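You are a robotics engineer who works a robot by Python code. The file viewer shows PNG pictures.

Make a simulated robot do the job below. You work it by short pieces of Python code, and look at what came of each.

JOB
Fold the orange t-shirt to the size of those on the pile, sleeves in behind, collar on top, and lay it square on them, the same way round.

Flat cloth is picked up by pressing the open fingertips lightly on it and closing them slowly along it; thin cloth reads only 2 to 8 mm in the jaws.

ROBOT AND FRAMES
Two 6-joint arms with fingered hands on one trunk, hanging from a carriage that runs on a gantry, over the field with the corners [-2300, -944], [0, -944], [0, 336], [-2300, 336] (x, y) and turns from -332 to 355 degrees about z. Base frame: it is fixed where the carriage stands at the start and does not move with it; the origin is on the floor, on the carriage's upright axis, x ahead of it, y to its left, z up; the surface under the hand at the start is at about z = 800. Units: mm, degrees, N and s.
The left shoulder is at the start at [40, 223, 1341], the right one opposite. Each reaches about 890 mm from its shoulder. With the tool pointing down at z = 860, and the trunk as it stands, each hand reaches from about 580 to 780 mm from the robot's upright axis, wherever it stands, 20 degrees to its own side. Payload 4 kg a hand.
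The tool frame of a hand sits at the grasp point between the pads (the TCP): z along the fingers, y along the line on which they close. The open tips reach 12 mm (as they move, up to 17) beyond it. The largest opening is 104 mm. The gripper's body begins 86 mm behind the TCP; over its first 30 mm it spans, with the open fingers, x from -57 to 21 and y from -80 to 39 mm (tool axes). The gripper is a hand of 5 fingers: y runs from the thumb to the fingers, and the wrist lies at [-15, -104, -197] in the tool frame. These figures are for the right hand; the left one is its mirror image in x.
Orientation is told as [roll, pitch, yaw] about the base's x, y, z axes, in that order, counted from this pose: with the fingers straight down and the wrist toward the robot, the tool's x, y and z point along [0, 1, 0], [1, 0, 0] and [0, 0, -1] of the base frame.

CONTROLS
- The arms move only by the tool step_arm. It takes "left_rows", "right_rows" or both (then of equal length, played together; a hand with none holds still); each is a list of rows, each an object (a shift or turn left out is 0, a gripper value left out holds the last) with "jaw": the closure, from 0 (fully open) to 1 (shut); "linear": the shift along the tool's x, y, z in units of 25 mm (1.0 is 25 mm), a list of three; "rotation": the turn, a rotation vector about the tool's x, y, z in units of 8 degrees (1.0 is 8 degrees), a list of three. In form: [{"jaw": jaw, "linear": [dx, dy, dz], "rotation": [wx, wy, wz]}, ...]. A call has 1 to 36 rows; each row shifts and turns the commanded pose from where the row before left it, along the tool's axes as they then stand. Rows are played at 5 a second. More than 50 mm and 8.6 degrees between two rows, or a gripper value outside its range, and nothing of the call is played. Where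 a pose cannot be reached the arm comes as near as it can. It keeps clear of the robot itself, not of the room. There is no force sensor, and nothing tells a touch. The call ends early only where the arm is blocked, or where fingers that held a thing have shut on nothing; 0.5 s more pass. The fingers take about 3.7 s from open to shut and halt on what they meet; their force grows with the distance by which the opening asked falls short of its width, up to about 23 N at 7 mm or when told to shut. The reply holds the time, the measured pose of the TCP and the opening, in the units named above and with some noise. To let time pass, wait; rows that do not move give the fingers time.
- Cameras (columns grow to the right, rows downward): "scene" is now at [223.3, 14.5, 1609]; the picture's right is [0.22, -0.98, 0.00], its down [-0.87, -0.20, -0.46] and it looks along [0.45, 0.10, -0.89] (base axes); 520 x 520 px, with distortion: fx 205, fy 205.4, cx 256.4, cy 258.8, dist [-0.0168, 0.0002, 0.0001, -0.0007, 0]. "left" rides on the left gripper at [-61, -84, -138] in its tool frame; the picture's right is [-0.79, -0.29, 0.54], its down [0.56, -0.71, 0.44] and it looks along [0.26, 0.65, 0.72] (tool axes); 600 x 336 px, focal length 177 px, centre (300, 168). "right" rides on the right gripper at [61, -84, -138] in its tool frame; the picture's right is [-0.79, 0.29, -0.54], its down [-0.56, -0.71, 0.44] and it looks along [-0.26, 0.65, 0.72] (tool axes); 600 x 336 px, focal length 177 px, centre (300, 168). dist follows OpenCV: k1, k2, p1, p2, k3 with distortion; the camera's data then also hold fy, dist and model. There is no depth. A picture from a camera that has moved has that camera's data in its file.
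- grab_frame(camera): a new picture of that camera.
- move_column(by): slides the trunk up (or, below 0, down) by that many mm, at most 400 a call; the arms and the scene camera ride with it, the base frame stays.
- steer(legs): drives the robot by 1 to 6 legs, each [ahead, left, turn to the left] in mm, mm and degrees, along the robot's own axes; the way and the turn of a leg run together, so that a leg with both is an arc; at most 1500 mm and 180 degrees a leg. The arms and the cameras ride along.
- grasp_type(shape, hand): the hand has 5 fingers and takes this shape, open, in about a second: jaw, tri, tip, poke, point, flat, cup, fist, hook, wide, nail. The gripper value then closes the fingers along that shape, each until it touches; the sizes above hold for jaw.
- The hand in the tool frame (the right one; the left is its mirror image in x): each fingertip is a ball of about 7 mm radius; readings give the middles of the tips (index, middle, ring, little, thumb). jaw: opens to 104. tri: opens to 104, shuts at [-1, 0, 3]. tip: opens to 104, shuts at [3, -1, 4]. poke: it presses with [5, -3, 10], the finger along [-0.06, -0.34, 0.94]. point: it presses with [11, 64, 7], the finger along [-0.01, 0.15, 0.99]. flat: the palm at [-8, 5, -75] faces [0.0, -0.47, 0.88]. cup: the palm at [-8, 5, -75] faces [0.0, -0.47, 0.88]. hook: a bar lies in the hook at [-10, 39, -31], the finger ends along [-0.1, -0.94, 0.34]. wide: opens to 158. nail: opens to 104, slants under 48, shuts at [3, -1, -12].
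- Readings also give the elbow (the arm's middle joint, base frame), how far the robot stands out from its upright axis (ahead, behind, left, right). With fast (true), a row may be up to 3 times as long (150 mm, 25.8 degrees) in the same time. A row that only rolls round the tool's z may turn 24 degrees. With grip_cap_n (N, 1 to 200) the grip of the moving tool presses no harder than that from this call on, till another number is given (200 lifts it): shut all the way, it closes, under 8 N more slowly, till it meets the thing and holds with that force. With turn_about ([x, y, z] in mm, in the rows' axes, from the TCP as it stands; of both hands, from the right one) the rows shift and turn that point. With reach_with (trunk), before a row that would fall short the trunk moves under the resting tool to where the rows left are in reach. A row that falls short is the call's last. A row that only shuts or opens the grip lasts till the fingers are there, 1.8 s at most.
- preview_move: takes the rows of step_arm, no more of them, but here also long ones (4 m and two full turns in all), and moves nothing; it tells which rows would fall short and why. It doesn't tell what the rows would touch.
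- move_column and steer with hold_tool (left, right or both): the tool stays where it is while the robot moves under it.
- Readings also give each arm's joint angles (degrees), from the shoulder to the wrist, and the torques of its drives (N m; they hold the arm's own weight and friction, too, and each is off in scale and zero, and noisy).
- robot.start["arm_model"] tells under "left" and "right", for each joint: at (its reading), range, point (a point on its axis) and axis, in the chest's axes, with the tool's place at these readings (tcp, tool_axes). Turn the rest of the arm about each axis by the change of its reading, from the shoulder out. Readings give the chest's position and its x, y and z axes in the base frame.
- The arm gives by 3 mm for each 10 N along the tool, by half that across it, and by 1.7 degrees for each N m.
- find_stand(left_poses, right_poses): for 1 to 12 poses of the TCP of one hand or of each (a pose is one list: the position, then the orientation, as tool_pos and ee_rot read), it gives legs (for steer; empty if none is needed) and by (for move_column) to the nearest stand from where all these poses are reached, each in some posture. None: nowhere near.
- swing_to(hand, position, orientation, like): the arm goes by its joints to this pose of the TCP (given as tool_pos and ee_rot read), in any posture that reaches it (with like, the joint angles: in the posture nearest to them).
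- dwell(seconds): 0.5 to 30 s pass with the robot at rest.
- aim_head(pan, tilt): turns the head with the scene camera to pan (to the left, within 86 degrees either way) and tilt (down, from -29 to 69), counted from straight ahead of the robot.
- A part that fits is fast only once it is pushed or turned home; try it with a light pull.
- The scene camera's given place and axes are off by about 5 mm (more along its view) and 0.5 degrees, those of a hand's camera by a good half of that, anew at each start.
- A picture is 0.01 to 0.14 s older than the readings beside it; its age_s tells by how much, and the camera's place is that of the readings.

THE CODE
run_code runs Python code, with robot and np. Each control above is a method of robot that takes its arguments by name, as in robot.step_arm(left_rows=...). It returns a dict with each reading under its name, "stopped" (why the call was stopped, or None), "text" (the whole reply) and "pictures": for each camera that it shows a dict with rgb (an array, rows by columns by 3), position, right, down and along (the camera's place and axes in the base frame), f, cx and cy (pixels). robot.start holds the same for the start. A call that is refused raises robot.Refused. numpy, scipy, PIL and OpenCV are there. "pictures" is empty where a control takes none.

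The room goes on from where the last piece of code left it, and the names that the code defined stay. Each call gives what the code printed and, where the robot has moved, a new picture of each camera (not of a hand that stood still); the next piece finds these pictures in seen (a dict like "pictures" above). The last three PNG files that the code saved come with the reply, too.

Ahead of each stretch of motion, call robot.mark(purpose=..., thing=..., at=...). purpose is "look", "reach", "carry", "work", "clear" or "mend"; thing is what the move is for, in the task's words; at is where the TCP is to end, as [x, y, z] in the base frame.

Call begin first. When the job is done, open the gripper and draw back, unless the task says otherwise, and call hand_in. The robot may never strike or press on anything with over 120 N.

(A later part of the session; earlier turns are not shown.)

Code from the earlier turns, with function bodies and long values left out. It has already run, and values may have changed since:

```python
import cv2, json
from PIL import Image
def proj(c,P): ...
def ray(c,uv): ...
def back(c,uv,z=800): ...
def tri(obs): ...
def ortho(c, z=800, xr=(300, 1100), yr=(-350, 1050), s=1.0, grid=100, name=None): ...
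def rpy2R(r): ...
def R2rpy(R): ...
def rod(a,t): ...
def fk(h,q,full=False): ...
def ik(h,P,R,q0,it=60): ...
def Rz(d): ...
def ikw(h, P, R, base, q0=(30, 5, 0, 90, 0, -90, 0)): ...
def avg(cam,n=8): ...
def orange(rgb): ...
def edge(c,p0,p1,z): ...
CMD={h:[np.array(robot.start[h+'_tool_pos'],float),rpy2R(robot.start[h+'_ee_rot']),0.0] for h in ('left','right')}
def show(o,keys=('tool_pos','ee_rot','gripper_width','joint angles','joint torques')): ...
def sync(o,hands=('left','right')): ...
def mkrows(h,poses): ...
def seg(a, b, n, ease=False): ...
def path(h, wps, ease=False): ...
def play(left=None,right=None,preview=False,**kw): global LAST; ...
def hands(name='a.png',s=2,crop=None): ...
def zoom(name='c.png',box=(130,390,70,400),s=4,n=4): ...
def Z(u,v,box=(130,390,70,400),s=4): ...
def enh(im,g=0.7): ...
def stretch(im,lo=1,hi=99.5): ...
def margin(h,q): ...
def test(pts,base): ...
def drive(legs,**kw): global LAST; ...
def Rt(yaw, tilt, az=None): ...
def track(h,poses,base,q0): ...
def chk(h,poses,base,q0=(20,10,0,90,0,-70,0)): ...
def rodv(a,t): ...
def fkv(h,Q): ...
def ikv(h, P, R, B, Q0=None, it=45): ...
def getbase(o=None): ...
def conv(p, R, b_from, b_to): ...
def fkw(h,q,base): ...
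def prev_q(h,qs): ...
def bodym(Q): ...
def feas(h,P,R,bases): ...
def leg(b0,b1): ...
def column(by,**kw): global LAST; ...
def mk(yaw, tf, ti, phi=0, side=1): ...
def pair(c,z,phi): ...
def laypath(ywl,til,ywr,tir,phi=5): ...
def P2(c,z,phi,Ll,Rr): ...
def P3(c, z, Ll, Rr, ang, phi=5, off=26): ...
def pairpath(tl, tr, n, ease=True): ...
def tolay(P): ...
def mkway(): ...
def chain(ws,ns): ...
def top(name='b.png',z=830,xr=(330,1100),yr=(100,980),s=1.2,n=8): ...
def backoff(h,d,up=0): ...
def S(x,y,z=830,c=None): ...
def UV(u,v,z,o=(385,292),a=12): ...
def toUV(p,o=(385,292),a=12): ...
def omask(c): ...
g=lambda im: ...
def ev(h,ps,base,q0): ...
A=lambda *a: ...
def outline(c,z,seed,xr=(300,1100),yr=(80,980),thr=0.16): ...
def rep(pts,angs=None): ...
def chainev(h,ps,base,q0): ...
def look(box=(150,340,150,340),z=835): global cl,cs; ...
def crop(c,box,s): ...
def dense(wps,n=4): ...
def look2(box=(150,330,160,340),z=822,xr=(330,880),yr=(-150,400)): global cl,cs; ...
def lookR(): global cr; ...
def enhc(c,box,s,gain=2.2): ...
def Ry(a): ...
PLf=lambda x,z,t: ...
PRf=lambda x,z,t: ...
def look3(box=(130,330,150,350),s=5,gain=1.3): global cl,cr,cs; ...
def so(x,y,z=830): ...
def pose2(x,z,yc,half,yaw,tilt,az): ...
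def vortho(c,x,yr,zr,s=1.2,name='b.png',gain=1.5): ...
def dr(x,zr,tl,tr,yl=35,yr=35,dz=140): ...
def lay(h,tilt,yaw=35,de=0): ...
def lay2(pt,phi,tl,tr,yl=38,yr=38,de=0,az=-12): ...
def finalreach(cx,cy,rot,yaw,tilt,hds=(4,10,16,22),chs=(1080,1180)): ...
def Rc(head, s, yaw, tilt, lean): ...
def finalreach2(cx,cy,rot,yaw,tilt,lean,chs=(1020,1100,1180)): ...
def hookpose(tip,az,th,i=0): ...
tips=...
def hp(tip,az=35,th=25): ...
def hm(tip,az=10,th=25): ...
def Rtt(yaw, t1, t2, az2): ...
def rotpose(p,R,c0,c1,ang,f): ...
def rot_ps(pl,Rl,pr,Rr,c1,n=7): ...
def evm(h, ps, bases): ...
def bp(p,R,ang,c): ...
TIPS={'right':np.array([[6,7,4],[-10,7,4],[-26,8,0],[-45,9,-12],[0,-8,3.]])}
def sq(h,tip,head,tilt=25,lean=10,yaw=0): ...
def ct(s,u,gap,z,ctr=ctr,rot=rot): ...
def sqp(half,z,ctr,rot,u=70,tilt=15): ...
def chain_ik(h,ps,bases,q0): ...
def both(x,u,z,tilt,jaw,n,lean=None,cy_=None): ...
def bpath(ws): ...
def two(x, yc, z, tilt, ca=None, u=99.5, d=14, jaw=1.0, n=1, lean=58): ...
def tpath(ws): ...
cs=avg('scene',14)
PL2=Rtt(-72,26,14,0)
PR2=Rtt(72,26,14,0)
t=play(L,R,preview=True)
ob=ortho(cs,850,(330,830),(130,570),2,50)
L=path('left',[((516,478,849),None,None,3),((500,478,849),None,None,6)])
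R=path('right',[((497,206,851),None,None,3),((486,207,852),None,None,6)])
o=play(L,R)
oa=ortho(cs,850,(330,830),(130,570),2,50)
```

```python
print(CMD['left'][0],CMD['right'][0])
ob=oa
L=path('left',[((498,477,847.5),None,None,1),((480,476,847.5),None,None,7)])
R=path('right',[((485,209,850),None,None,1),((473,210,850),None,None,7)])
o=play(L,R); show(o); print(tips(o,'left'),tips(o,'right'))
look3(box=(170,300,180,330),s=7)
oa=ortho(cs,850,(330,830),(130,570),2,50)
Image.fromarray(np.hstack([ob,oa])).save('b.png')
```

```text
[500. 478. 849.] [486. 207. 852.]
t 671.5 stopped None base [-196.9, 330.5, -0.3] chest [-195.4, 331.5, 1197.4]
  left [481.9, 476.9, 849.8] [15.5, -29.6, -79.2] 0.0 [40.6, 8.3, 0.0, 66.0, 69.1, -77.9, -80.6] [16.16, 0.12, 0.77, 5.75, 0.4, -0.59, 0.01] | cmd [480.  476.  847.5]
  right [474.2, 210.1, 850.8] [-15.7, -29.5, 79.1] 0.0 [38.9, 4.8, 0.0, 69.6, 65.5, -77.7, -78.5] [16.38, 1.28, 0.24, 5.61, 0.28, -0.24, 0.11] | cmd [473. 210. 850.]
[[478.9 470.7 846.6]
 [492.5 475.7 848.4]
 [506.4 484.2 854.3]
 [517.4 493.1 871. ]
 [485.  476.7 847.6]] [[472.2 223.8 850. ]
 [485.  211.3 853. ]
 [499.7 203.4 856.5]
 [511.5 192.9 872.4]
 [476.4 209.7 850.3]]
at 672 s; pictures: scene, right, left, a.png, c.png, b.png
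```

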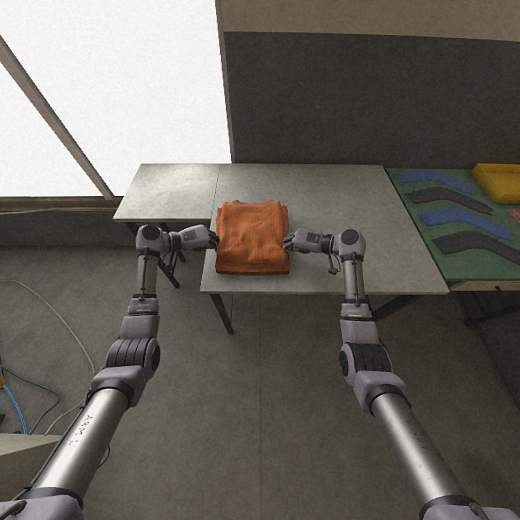

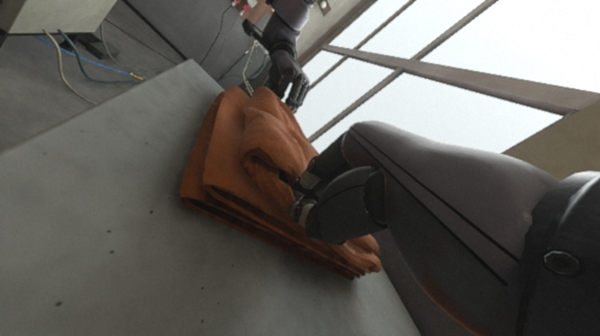

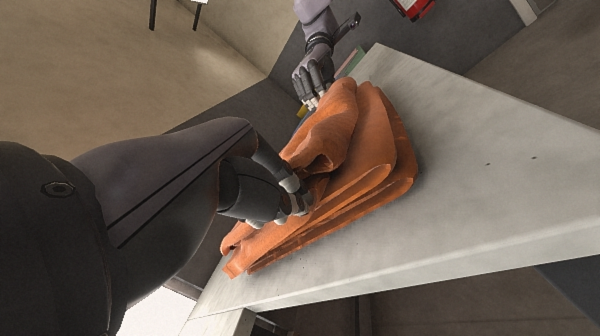

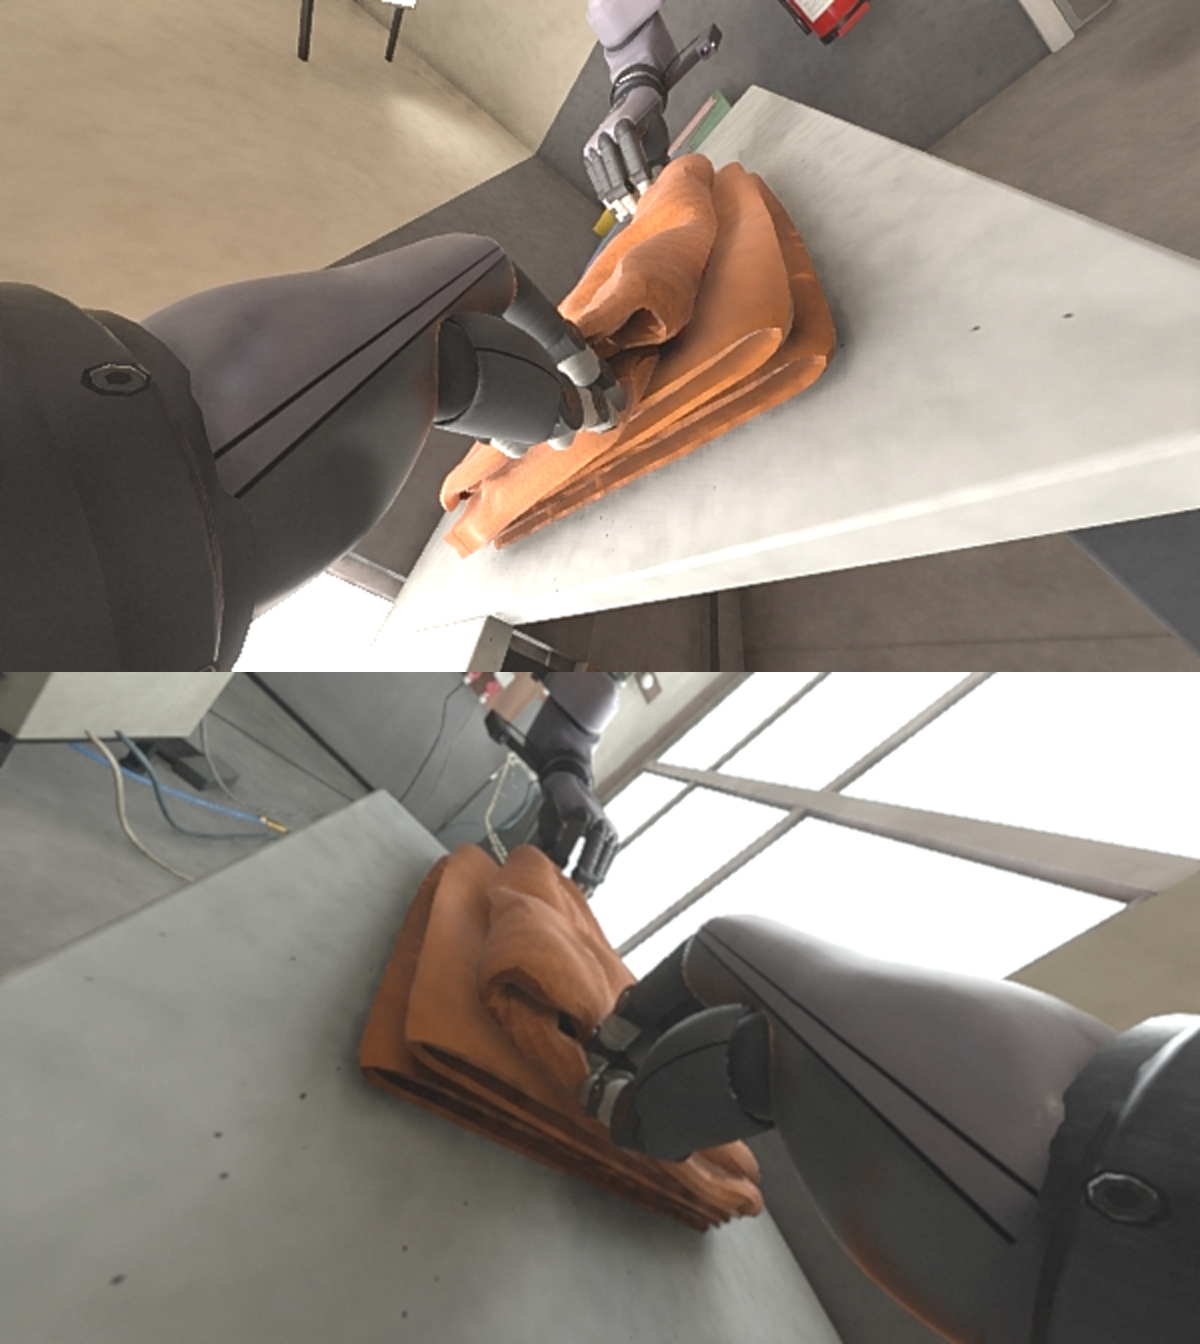

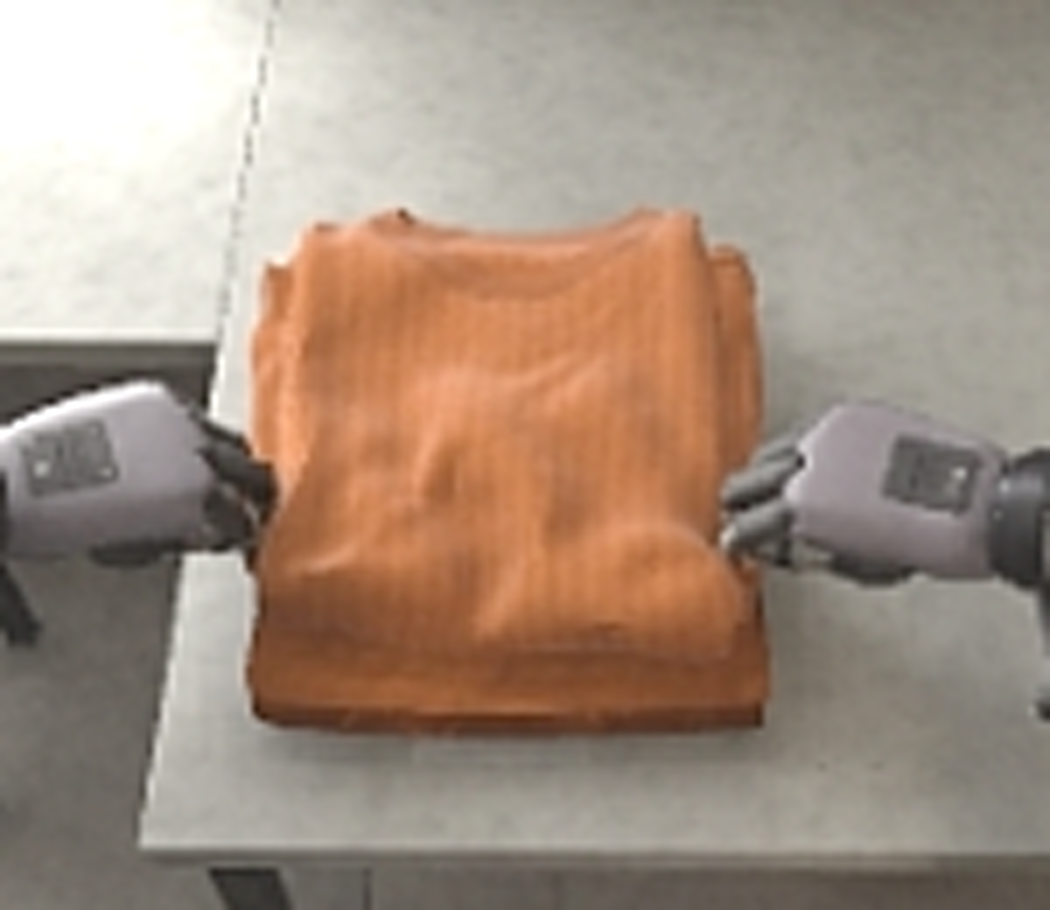

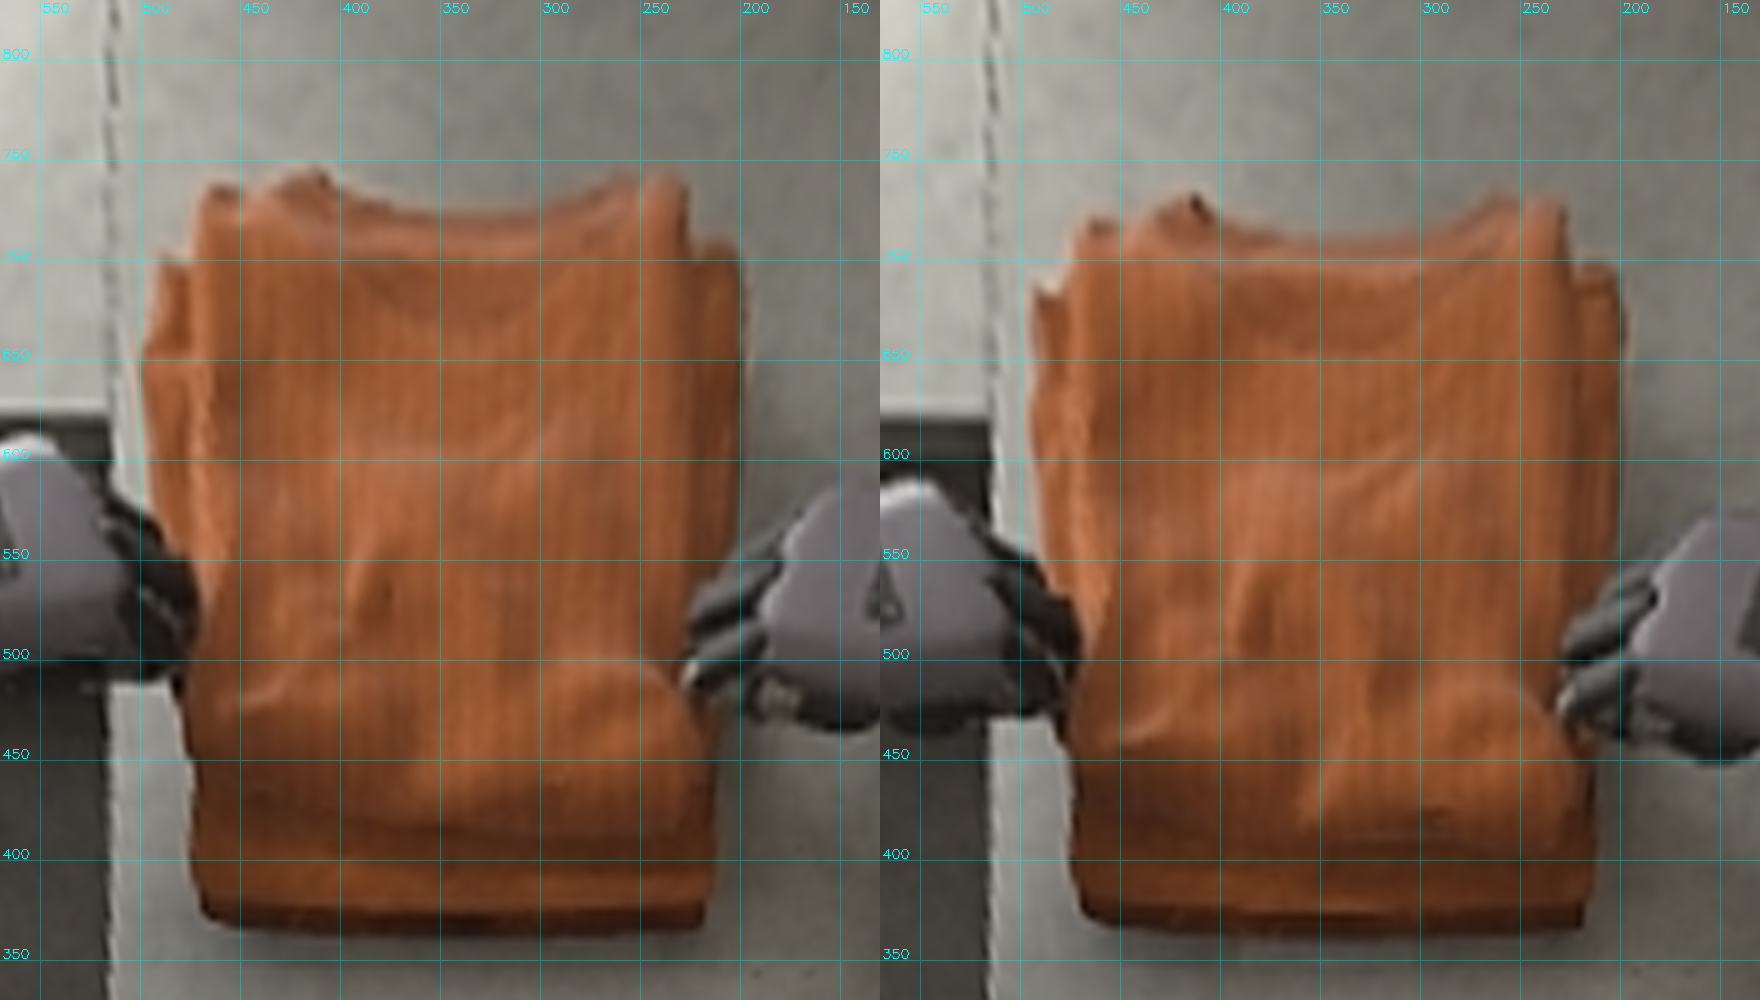

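```python
robot.mark(purpose='clear',thing='orange t-shirt',at=[470,505,905])
L=path('left',[((481,480,854),None,0.92,2),((480,497,866),None,0.86,3),((470,508,905),None,0.86,3)])
R=path('right',[((474,205,854),None,0.9,2),((473,188,866),None,0.84,3),((465,180,905),None,0.86,3)])
t=play(L,R,preview=True); print(t[:30])
if 'fall short' not in t:
    o=play(L,R); show(o)
    look3(box=(170,300,180,330),s=7)
    ortho(cs,850,(330,830),(130,570),2,50,'b.png')
```

```text
every row is in reach
left fin
t 673.7 stopped None base [-196.9, 330.5, -0.3] chest [-196.6, 331.0, 1197.4]
  left [468.7, 507.6, 904.8] [15.2, -29.5, -79.1] 12.9 [40.3, 13.0, 0.0, 75.8, 72.0, -82.6, -72.0] [19.83, 1.77, 0.79, 7.64, 0.63, 0.85, -0.06] | cmd [470. 508. 905.]
  right [465.6, 179.4, 904.5] [-15.5, -29.4, 79.1] 15.2 [39.5, 9.0, 0.0, 77.8, 68.1, -82.4, -70.8] [18.17, 1.4, 0.22, 6.33, 0.57, 0.54, 0.0] | cmd [465. 180. 905.]
at 674 s; pictures: scene, right, left, a.png, c.png, b.png
```

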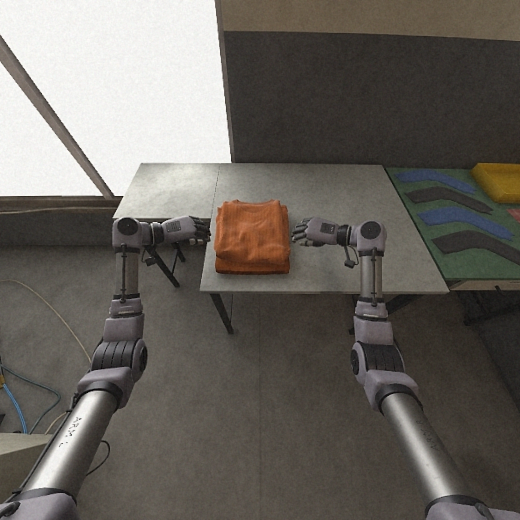

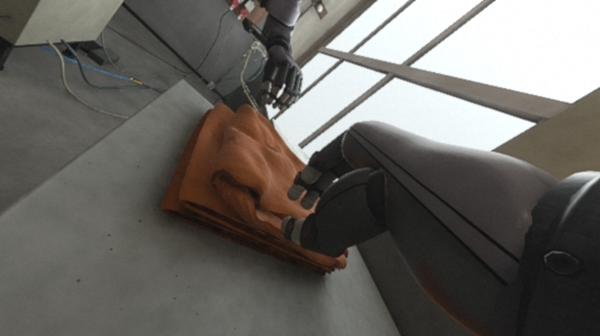

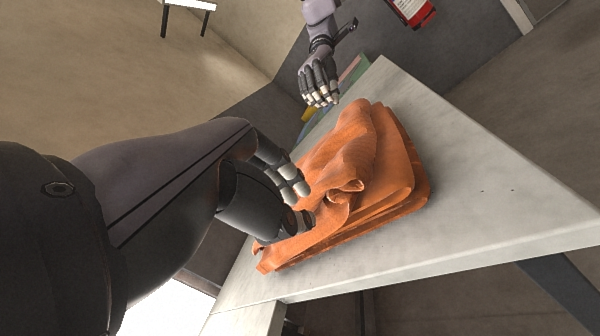

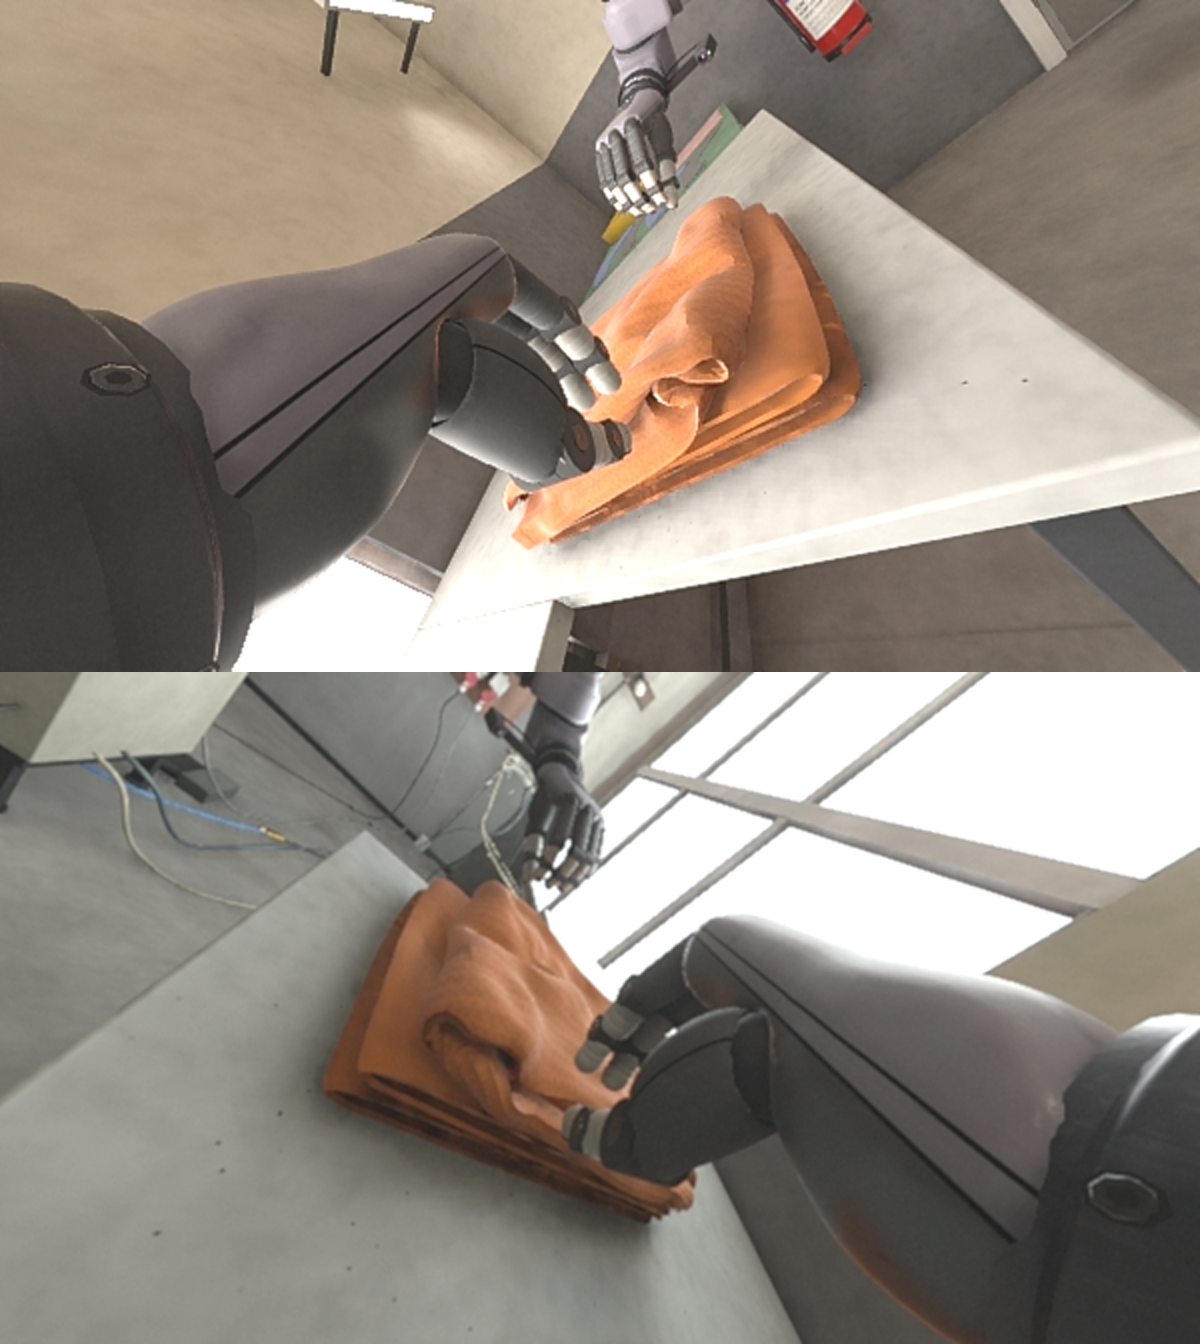

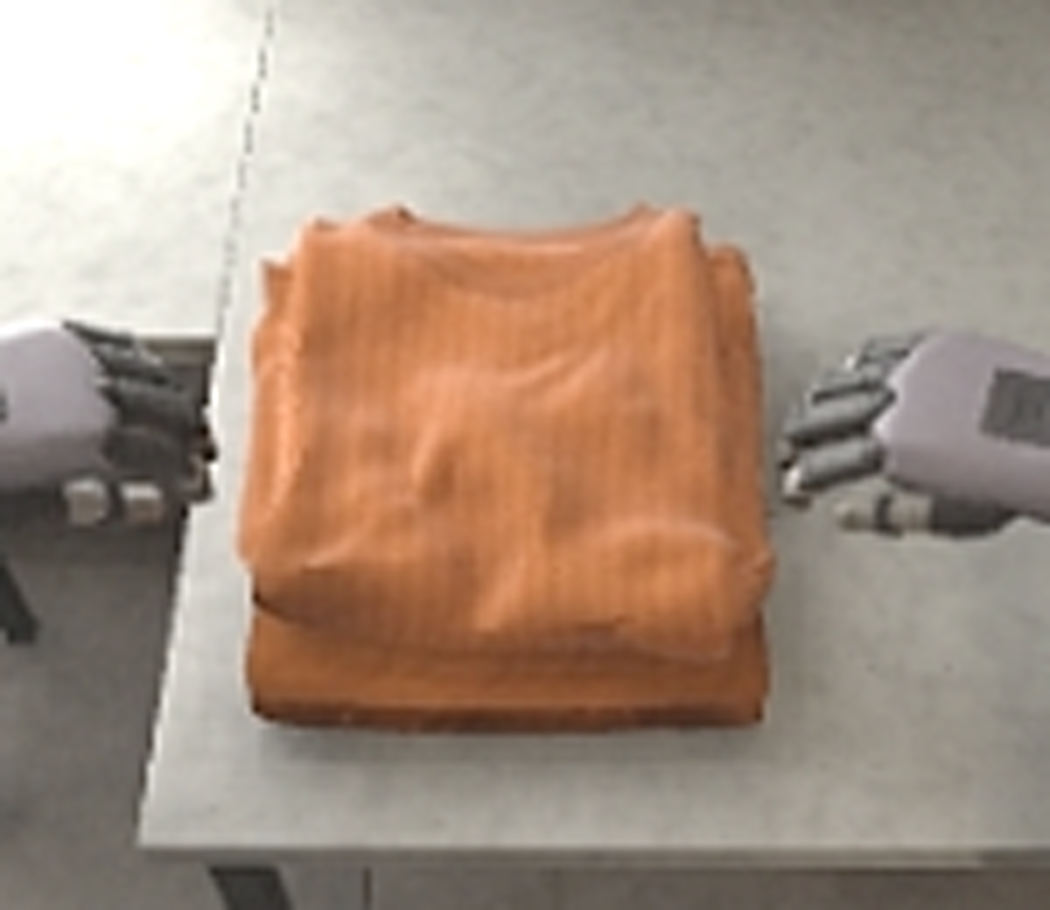

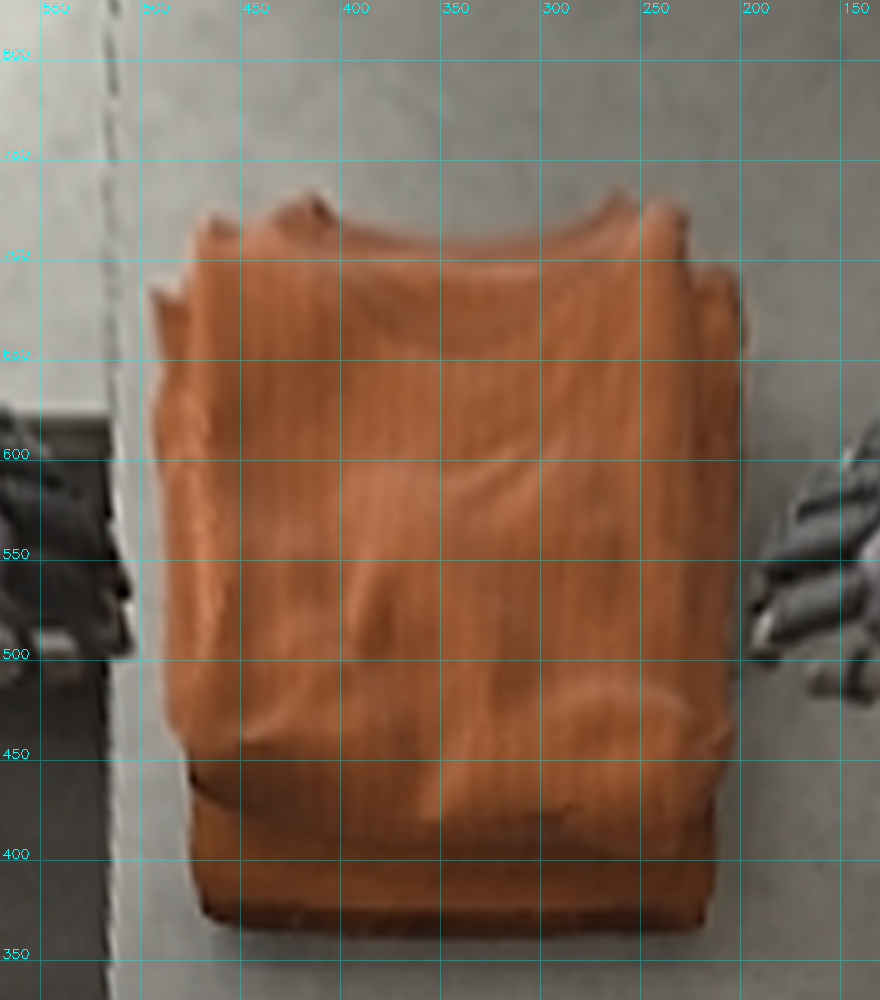

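```python
cl=avg('left',8); cr=avg('right',8)
def overl(c,box,s,ys,gain):
    im=np.ascontiguousarray(enhc(c,box,s,gain))
    for y in ys:
        for z,col in ((835,(255,255,255)),(860,(0,255,0)),(875,(0,255,255)),(890,(0,0,255))):
            xs=np.arange(390,740,10.); uv=proj(c,np.stack([xs,np.full_like(xs,y),np.full_like(xs,z)],-1))
            p=((uv+0.5-[box[2],box[0]])*s).astype(np.int32)
            cv2.polylines(im,[p],False,col,1)
            for x,q in zip(xs,p):
                if x%50==0: cv2.circle(im,tuple(int(v) for v in q),3,col,-1)
    return im
Image.fromarray(overl(cl,(80,220,270,440),7,[255],1.1)).save('a.png')
Image.fromarray(overl(cr,(90,240,150,330),7,[440],1.6)).save('b.png')
print(cl['position'],cr['position'])
```

```text
[350.9 617.9 964.7] [346.9  69.3 963.9]
at 674 s; pictures: a.png, b.png
```

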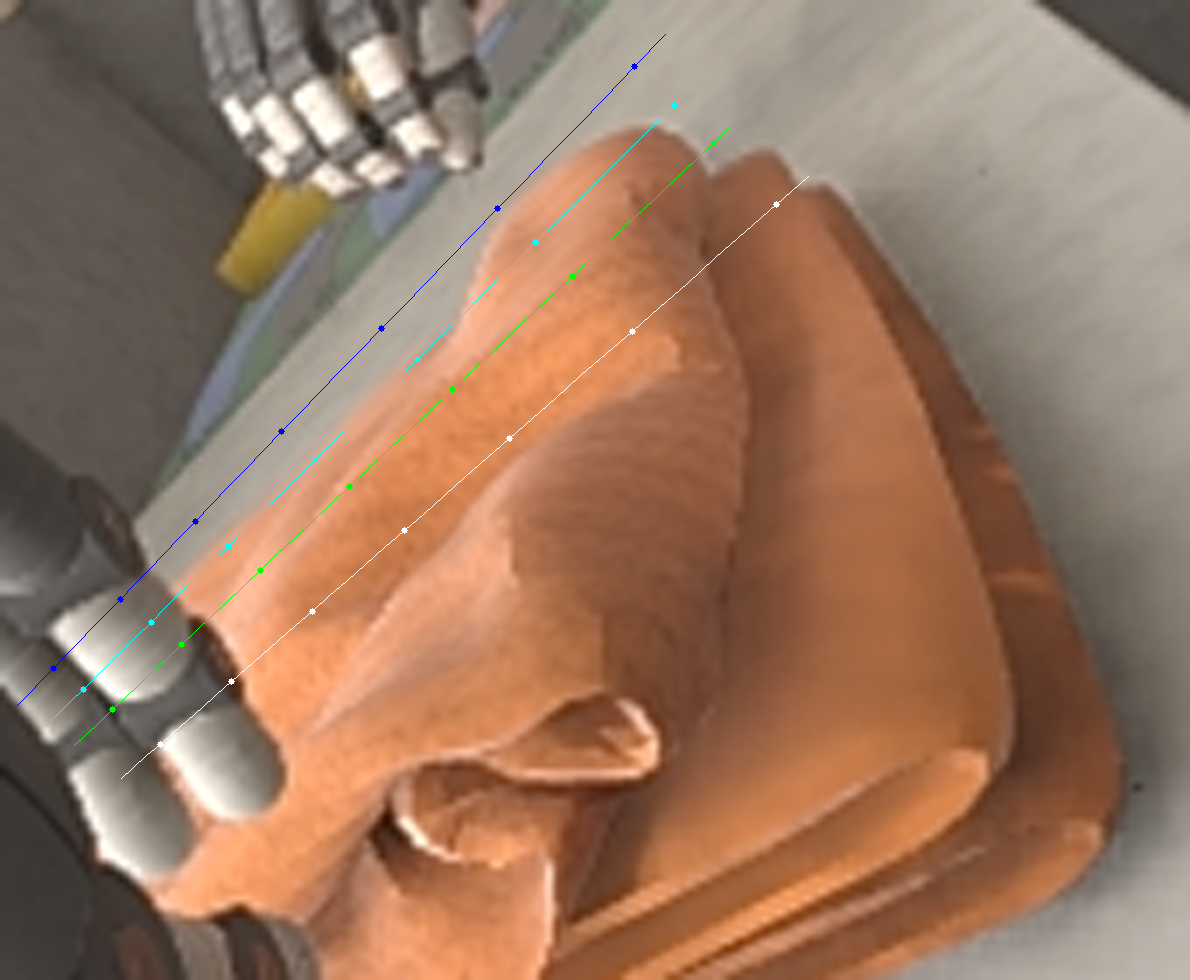

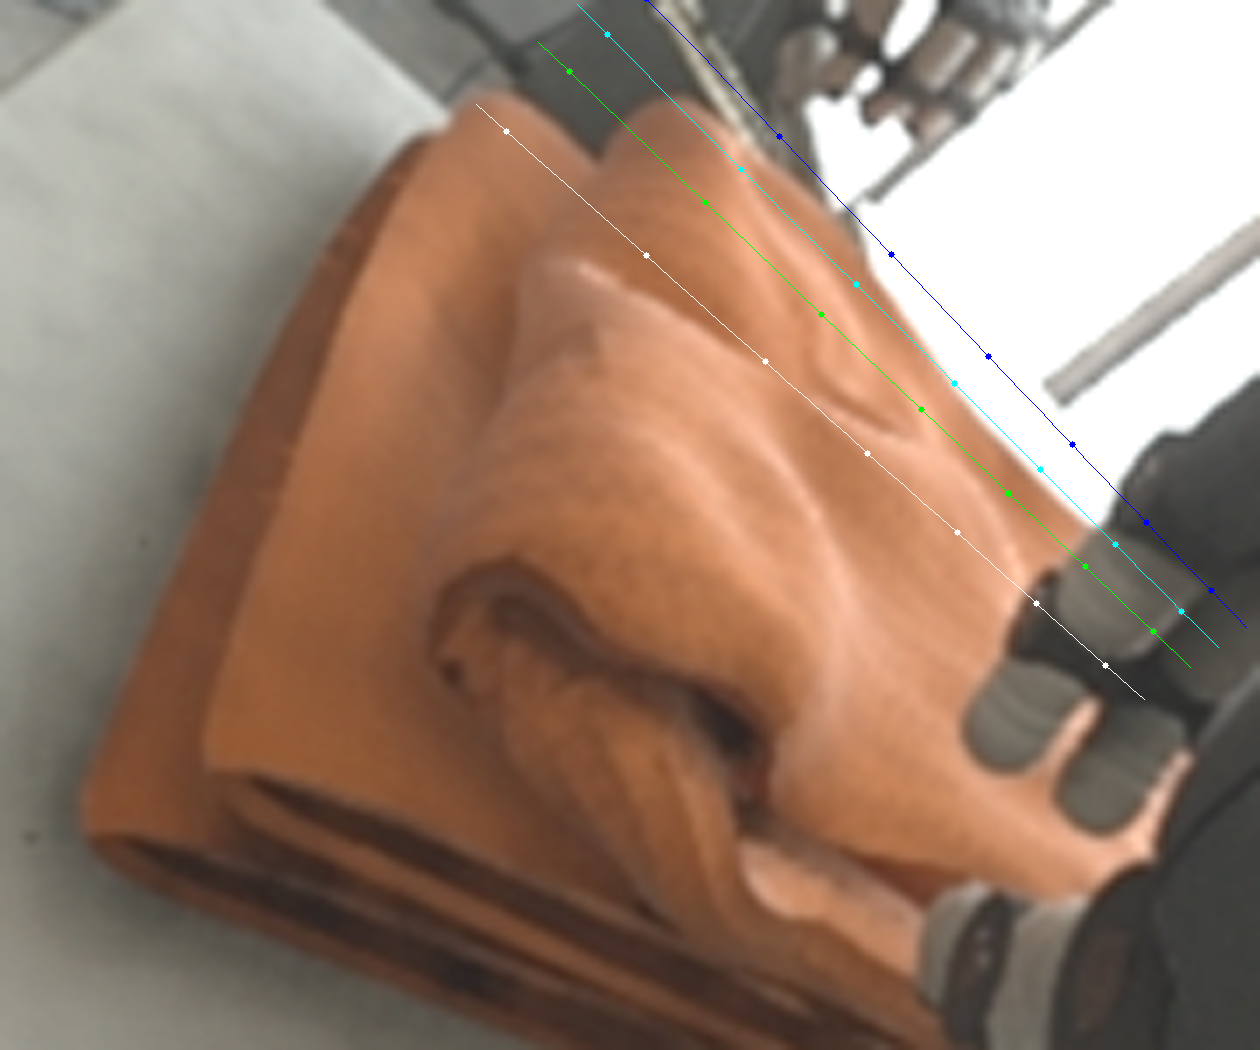

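```python
b=getbase()
for yaw,t1,t2 in ((72,3,18),(72,5,22),(65,3,24),(60,3,24),(80,3,20),(55,3,20)):
    for h,s,P_ in (('left',1,(460,412,868)),('right',-1,(452,278,868))):
        R_=Rtt(-s*yaw,t1,t2,0)
        ps=[(A(*P_)+A(dx,0,dz),R_) for dx,dz in ((0,45),(0,0),(-10,0),(-10,45))]
        print(yaw,t1,t2,h,evm(h,ps,[b])[0],R_@A(0,-35,9),R_@A(-s*8,35,10))
print(TIPS)
# return stance
tgt=(665+0,757)
for hd in (20,27,33):
  for tilt in (15,30,45,55):
    for u in (25,45):
      for ch in (1140,1180,1230):
        bb=(-4,332,hd,ch)
        pl,pr=sqp(140,817.5,(662,759),0,u,tilt)
        ml=evm('left',[pl],[bb])[0][0,0]; mr=evm('right',[pr],[bb])[0][0,0]
        if min(ml,mr)>0: print(hd,tilt,u,ch,round(ml,1),round(mr,1))
```

```text
72 3 18 left [[8.2 7.7 6.8 7.3]] [ -6.8  32.8 -13.6] [  5.7 -36.2  -6.7]
72 3 18 right [[3.  2.7 1.6 1.9]] [ -6.8 -32.8 -13.6] [ 5.7 36.2 -6.7]
72 5 22 left [[7.9 7.5 6.5 7.1]] [ -5.3  32.4 -15.1] [  5.8 -36.5  -5.1]
72 5 22 right [[2.5 2.3 1.1 1.4]] [ -5.3 -32.4 -15.1] [ 5.8 36.5 -5.1]
65 3 24 left [[4.6 4.  2.9 3.5]] [ -8.9  31.3 -15.8] [ 10.4 -35.5  -4.3]
65 3 24 right [[-1.1 -1.4 -2.7 -2.4]] [ -8.9 -31.3 -15.8] [10.4 35.5 -4.3]
60 3 24 left [[3.  2.5 1.3 1.9]] [-11.3  29.9 -16.9] [ 13.2 -34.7  -3.1]
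60 3 24 right [[-2.8 -3.1 -4.4 -4.2]] [-11.3 -29.9 -16.9] [13.2 34.7 -3.1]
80 3 20 left [[9.4 8.9 8.  8.5]] [ -1.9  34.  -12.2] [  1.2 -36.3  -8.3]
80 3 20 right [[4.3 4.  2.9 3.2]] [ -1.9 -34.  -12.2] [ 1.2 36.3 -8.3]
55 3 20 left [[2.7 2.1 1.  1.5]] [-14.9  28.2 -16.9] [ 15.8 -33.6  -2.9]
55 3 20 right [[-3.1 -3.4 -4.7 -4.4]] [-14.9 -28.2 -16.9] [15.8 33.6 -2.9]
{'right': array([[  6.,   7.,   4.],
       [-10.,   7.,   4.],
       [-26.,   8.,   0.],
       [-45.,   9., -12.],
       [  0.,  -8.,   3.]]), 'left': array([[ -6.,   7.,   4.],
       [ 10.,   7.,   4.],
       [ 26.,   8.,   0.],
       [ 45.,   9., -12.],
       [ -0.,  -8.,   3.]])}
at 674 s; pictures: none, as the robot has not moved
```

```python
QL=Rtt(-80,2,18,0); QR=Rtt(80,2,18,0)
robot.mark(purpose='work',thing='fold of the orange t-shirt',at=[448,412,873])
L=path('left',[((466,470,922),Rtt(-76,14,16,0),0.7,4),((461,413,918),QL,0.52,5),((459,412,873),None,None,5),((448,412,872),None,None,4),((444,418,918),None,None,4)])
R=path('right',[((460,218,922),Rtt(76,14,16,0),0.7,4),((455,275,918),QR,0.52,5),((453,276,873),None,None,5),((443,276,872),None,None,4),((440,270,918),None,None,4)])
t=play(L,R,preview=True); print(t[:30])
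if 'fall short' not in t:
    o=play(L[:14],R[:14]); show(o); print(tips(o,'left'),tips(o,'right'))
    look3(box=(170,300,180,330),s=7)
```

```text
every row is in reach
left fin
t 677.0 stopped None base [-196.9, 330.5, -0.3] chest [-196.5, 331.1, 1197.5]
  left [458.2, 411.4, 872.9] [17.9, -5.0, -81.0] 48.8 [41.0, -10.1, 0.0, 78.4, 28.4, -91.2, -73.2] [18.69, -3.25, 0.42, 7.18, 0.17, 0.8, -0.06] | cmd [459. 412. 873.]
  right [454.0, 276.1, 873.0] [-17.8, -5.2, 81.0] 48.8 [41.0, -14.1, 0.0, 77.5, 24.8, -90.4, -73.2] [17.01, -3.62, 0.18, 6.32, -0.13, 0.39, 0.05] | cmd [453. 276. 873.]
[[456.7 378.3 869.5]
 [474.1 381.9 874.9]
 [491.1 385.  884.4]
 [506.6 389.4 902.4]
 [453.8 443.9 867.5]] [[452.2 309.1 870. ]
 [469.9 306.3 875.6]
 [486.2 302.3 883.7]
 [502.  298.5 902.5]
 [449.2 245.2 867.6]]
at 677 s; pictures: scene, right, left, a.png, c.png
```

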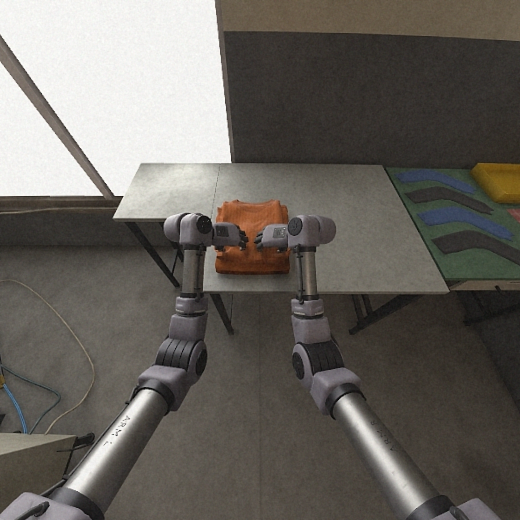

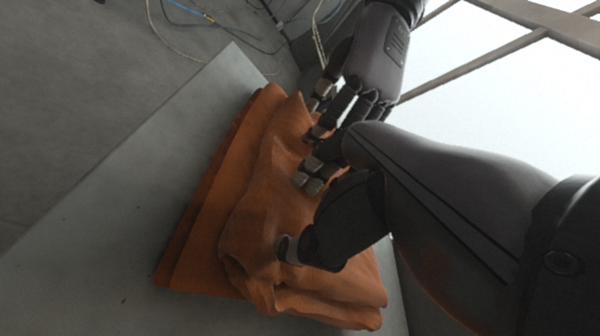

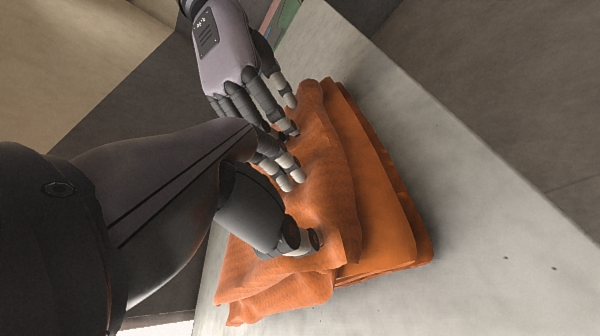

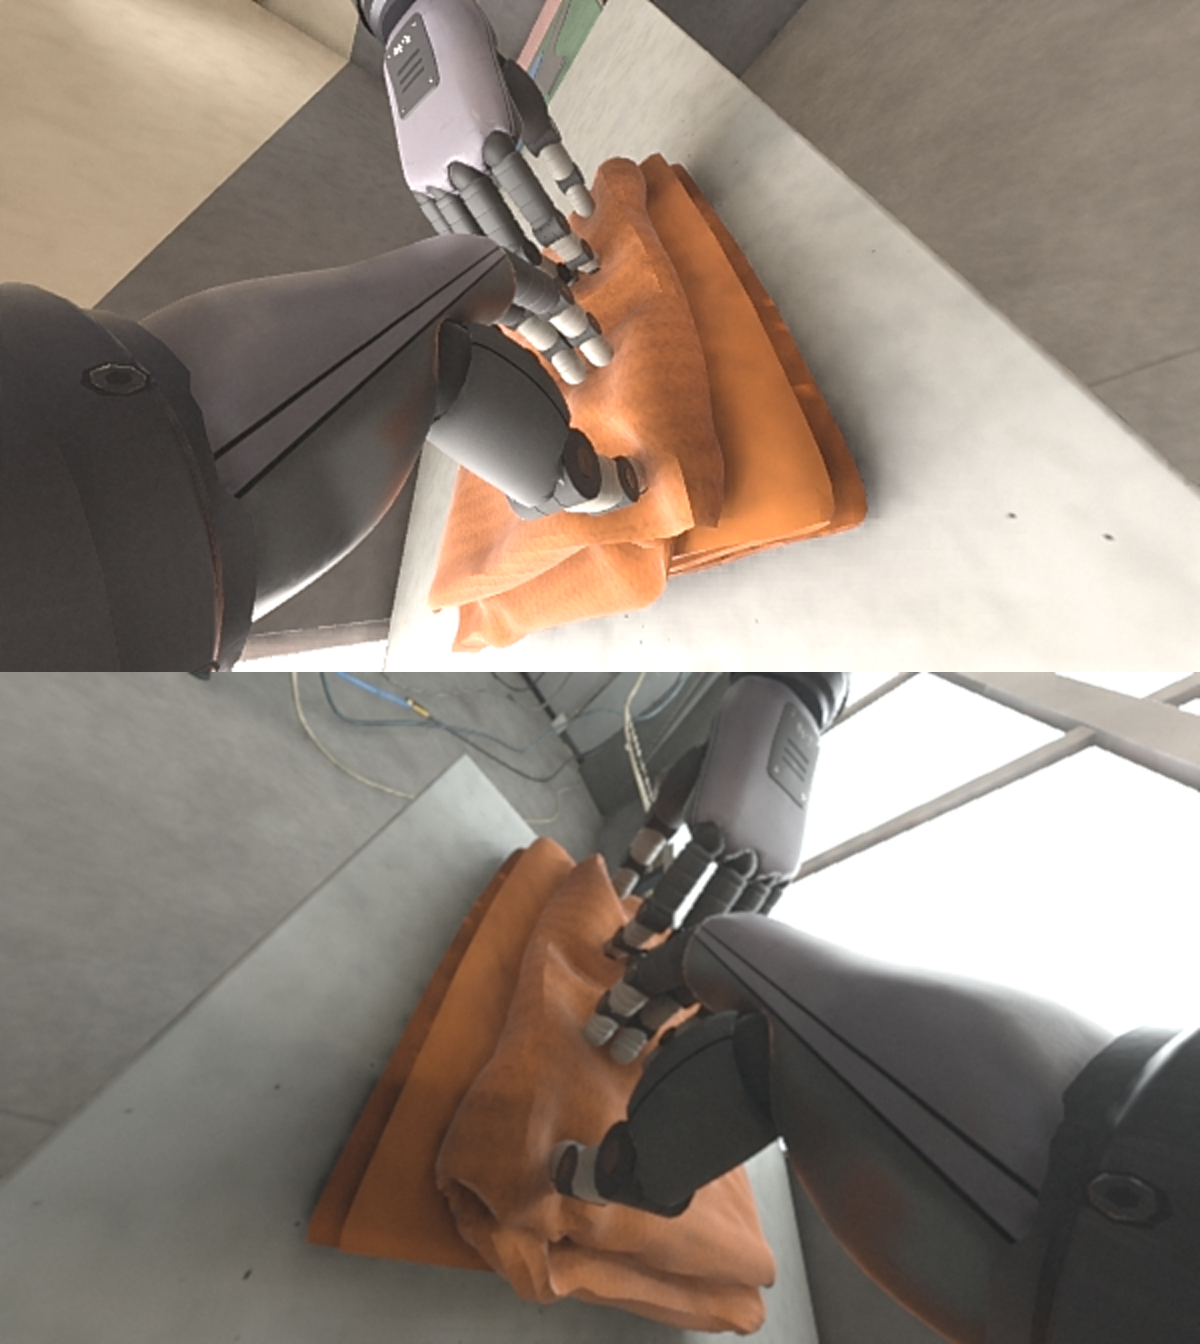

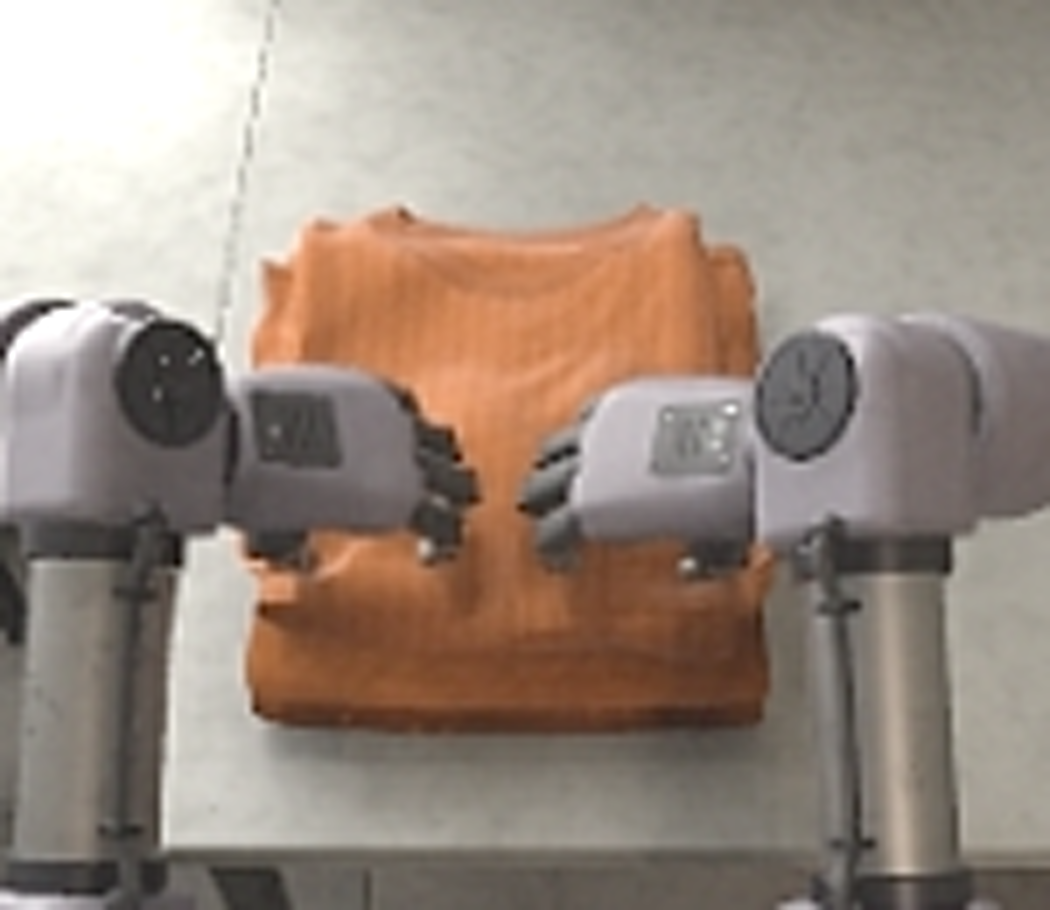

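```python
L=path('left',[((457,412,867),None,None,2),((444,413,866),None,None,5),((441,415,890),None,None,3),((438,440,922),Rtt(-78,8,17,0),None,3)])
R=path('right',[((452,276,867),None,None,2),((440,275,866),None,None,5),((438,273,890),None,None,3),((436,248,922),Rtt(78,8,17,0),None,3)])
t=play(L,R,preview=True); print(t[:30])
if 'fall short' not in t:
    o=play(L,R); show(o)
    look3(box=(170,300,180,330),s=7)
    ortho(cs,850,(330,830),(130,570),2,50,'b.png')
```

```text
every row is in reach
left fin
t 680.0 stopped None base [-196.9, 330.5, -0.3] chest [-196.4, 331.2, 1197.4]
  left [437.4, 439.5, 922.0] [17.1, -11.0, -80.8] 50.2 [39.5, -4.0, 0.0, 89.9, 40.0, -97.5, -65.7] [18.02, -1.95, 0.69, 7.36, 0.33, 0.79, -0.03] | cmd [438. 440. 922.]
  right [436.6, 248.1, 922.7] [-17.1, -11.2, 80.8] 50.2 [39.9, -8.6, 0.0, 88.8, 35.8, -97.1, -66.4] [17.0, -2.64, 0.15, 6.18, 0.06, 0.6, 0.06] | cmd [436. 248. 922.]
at 680 s; pictures: scene, right, left, a.png, c.png, b.png
```

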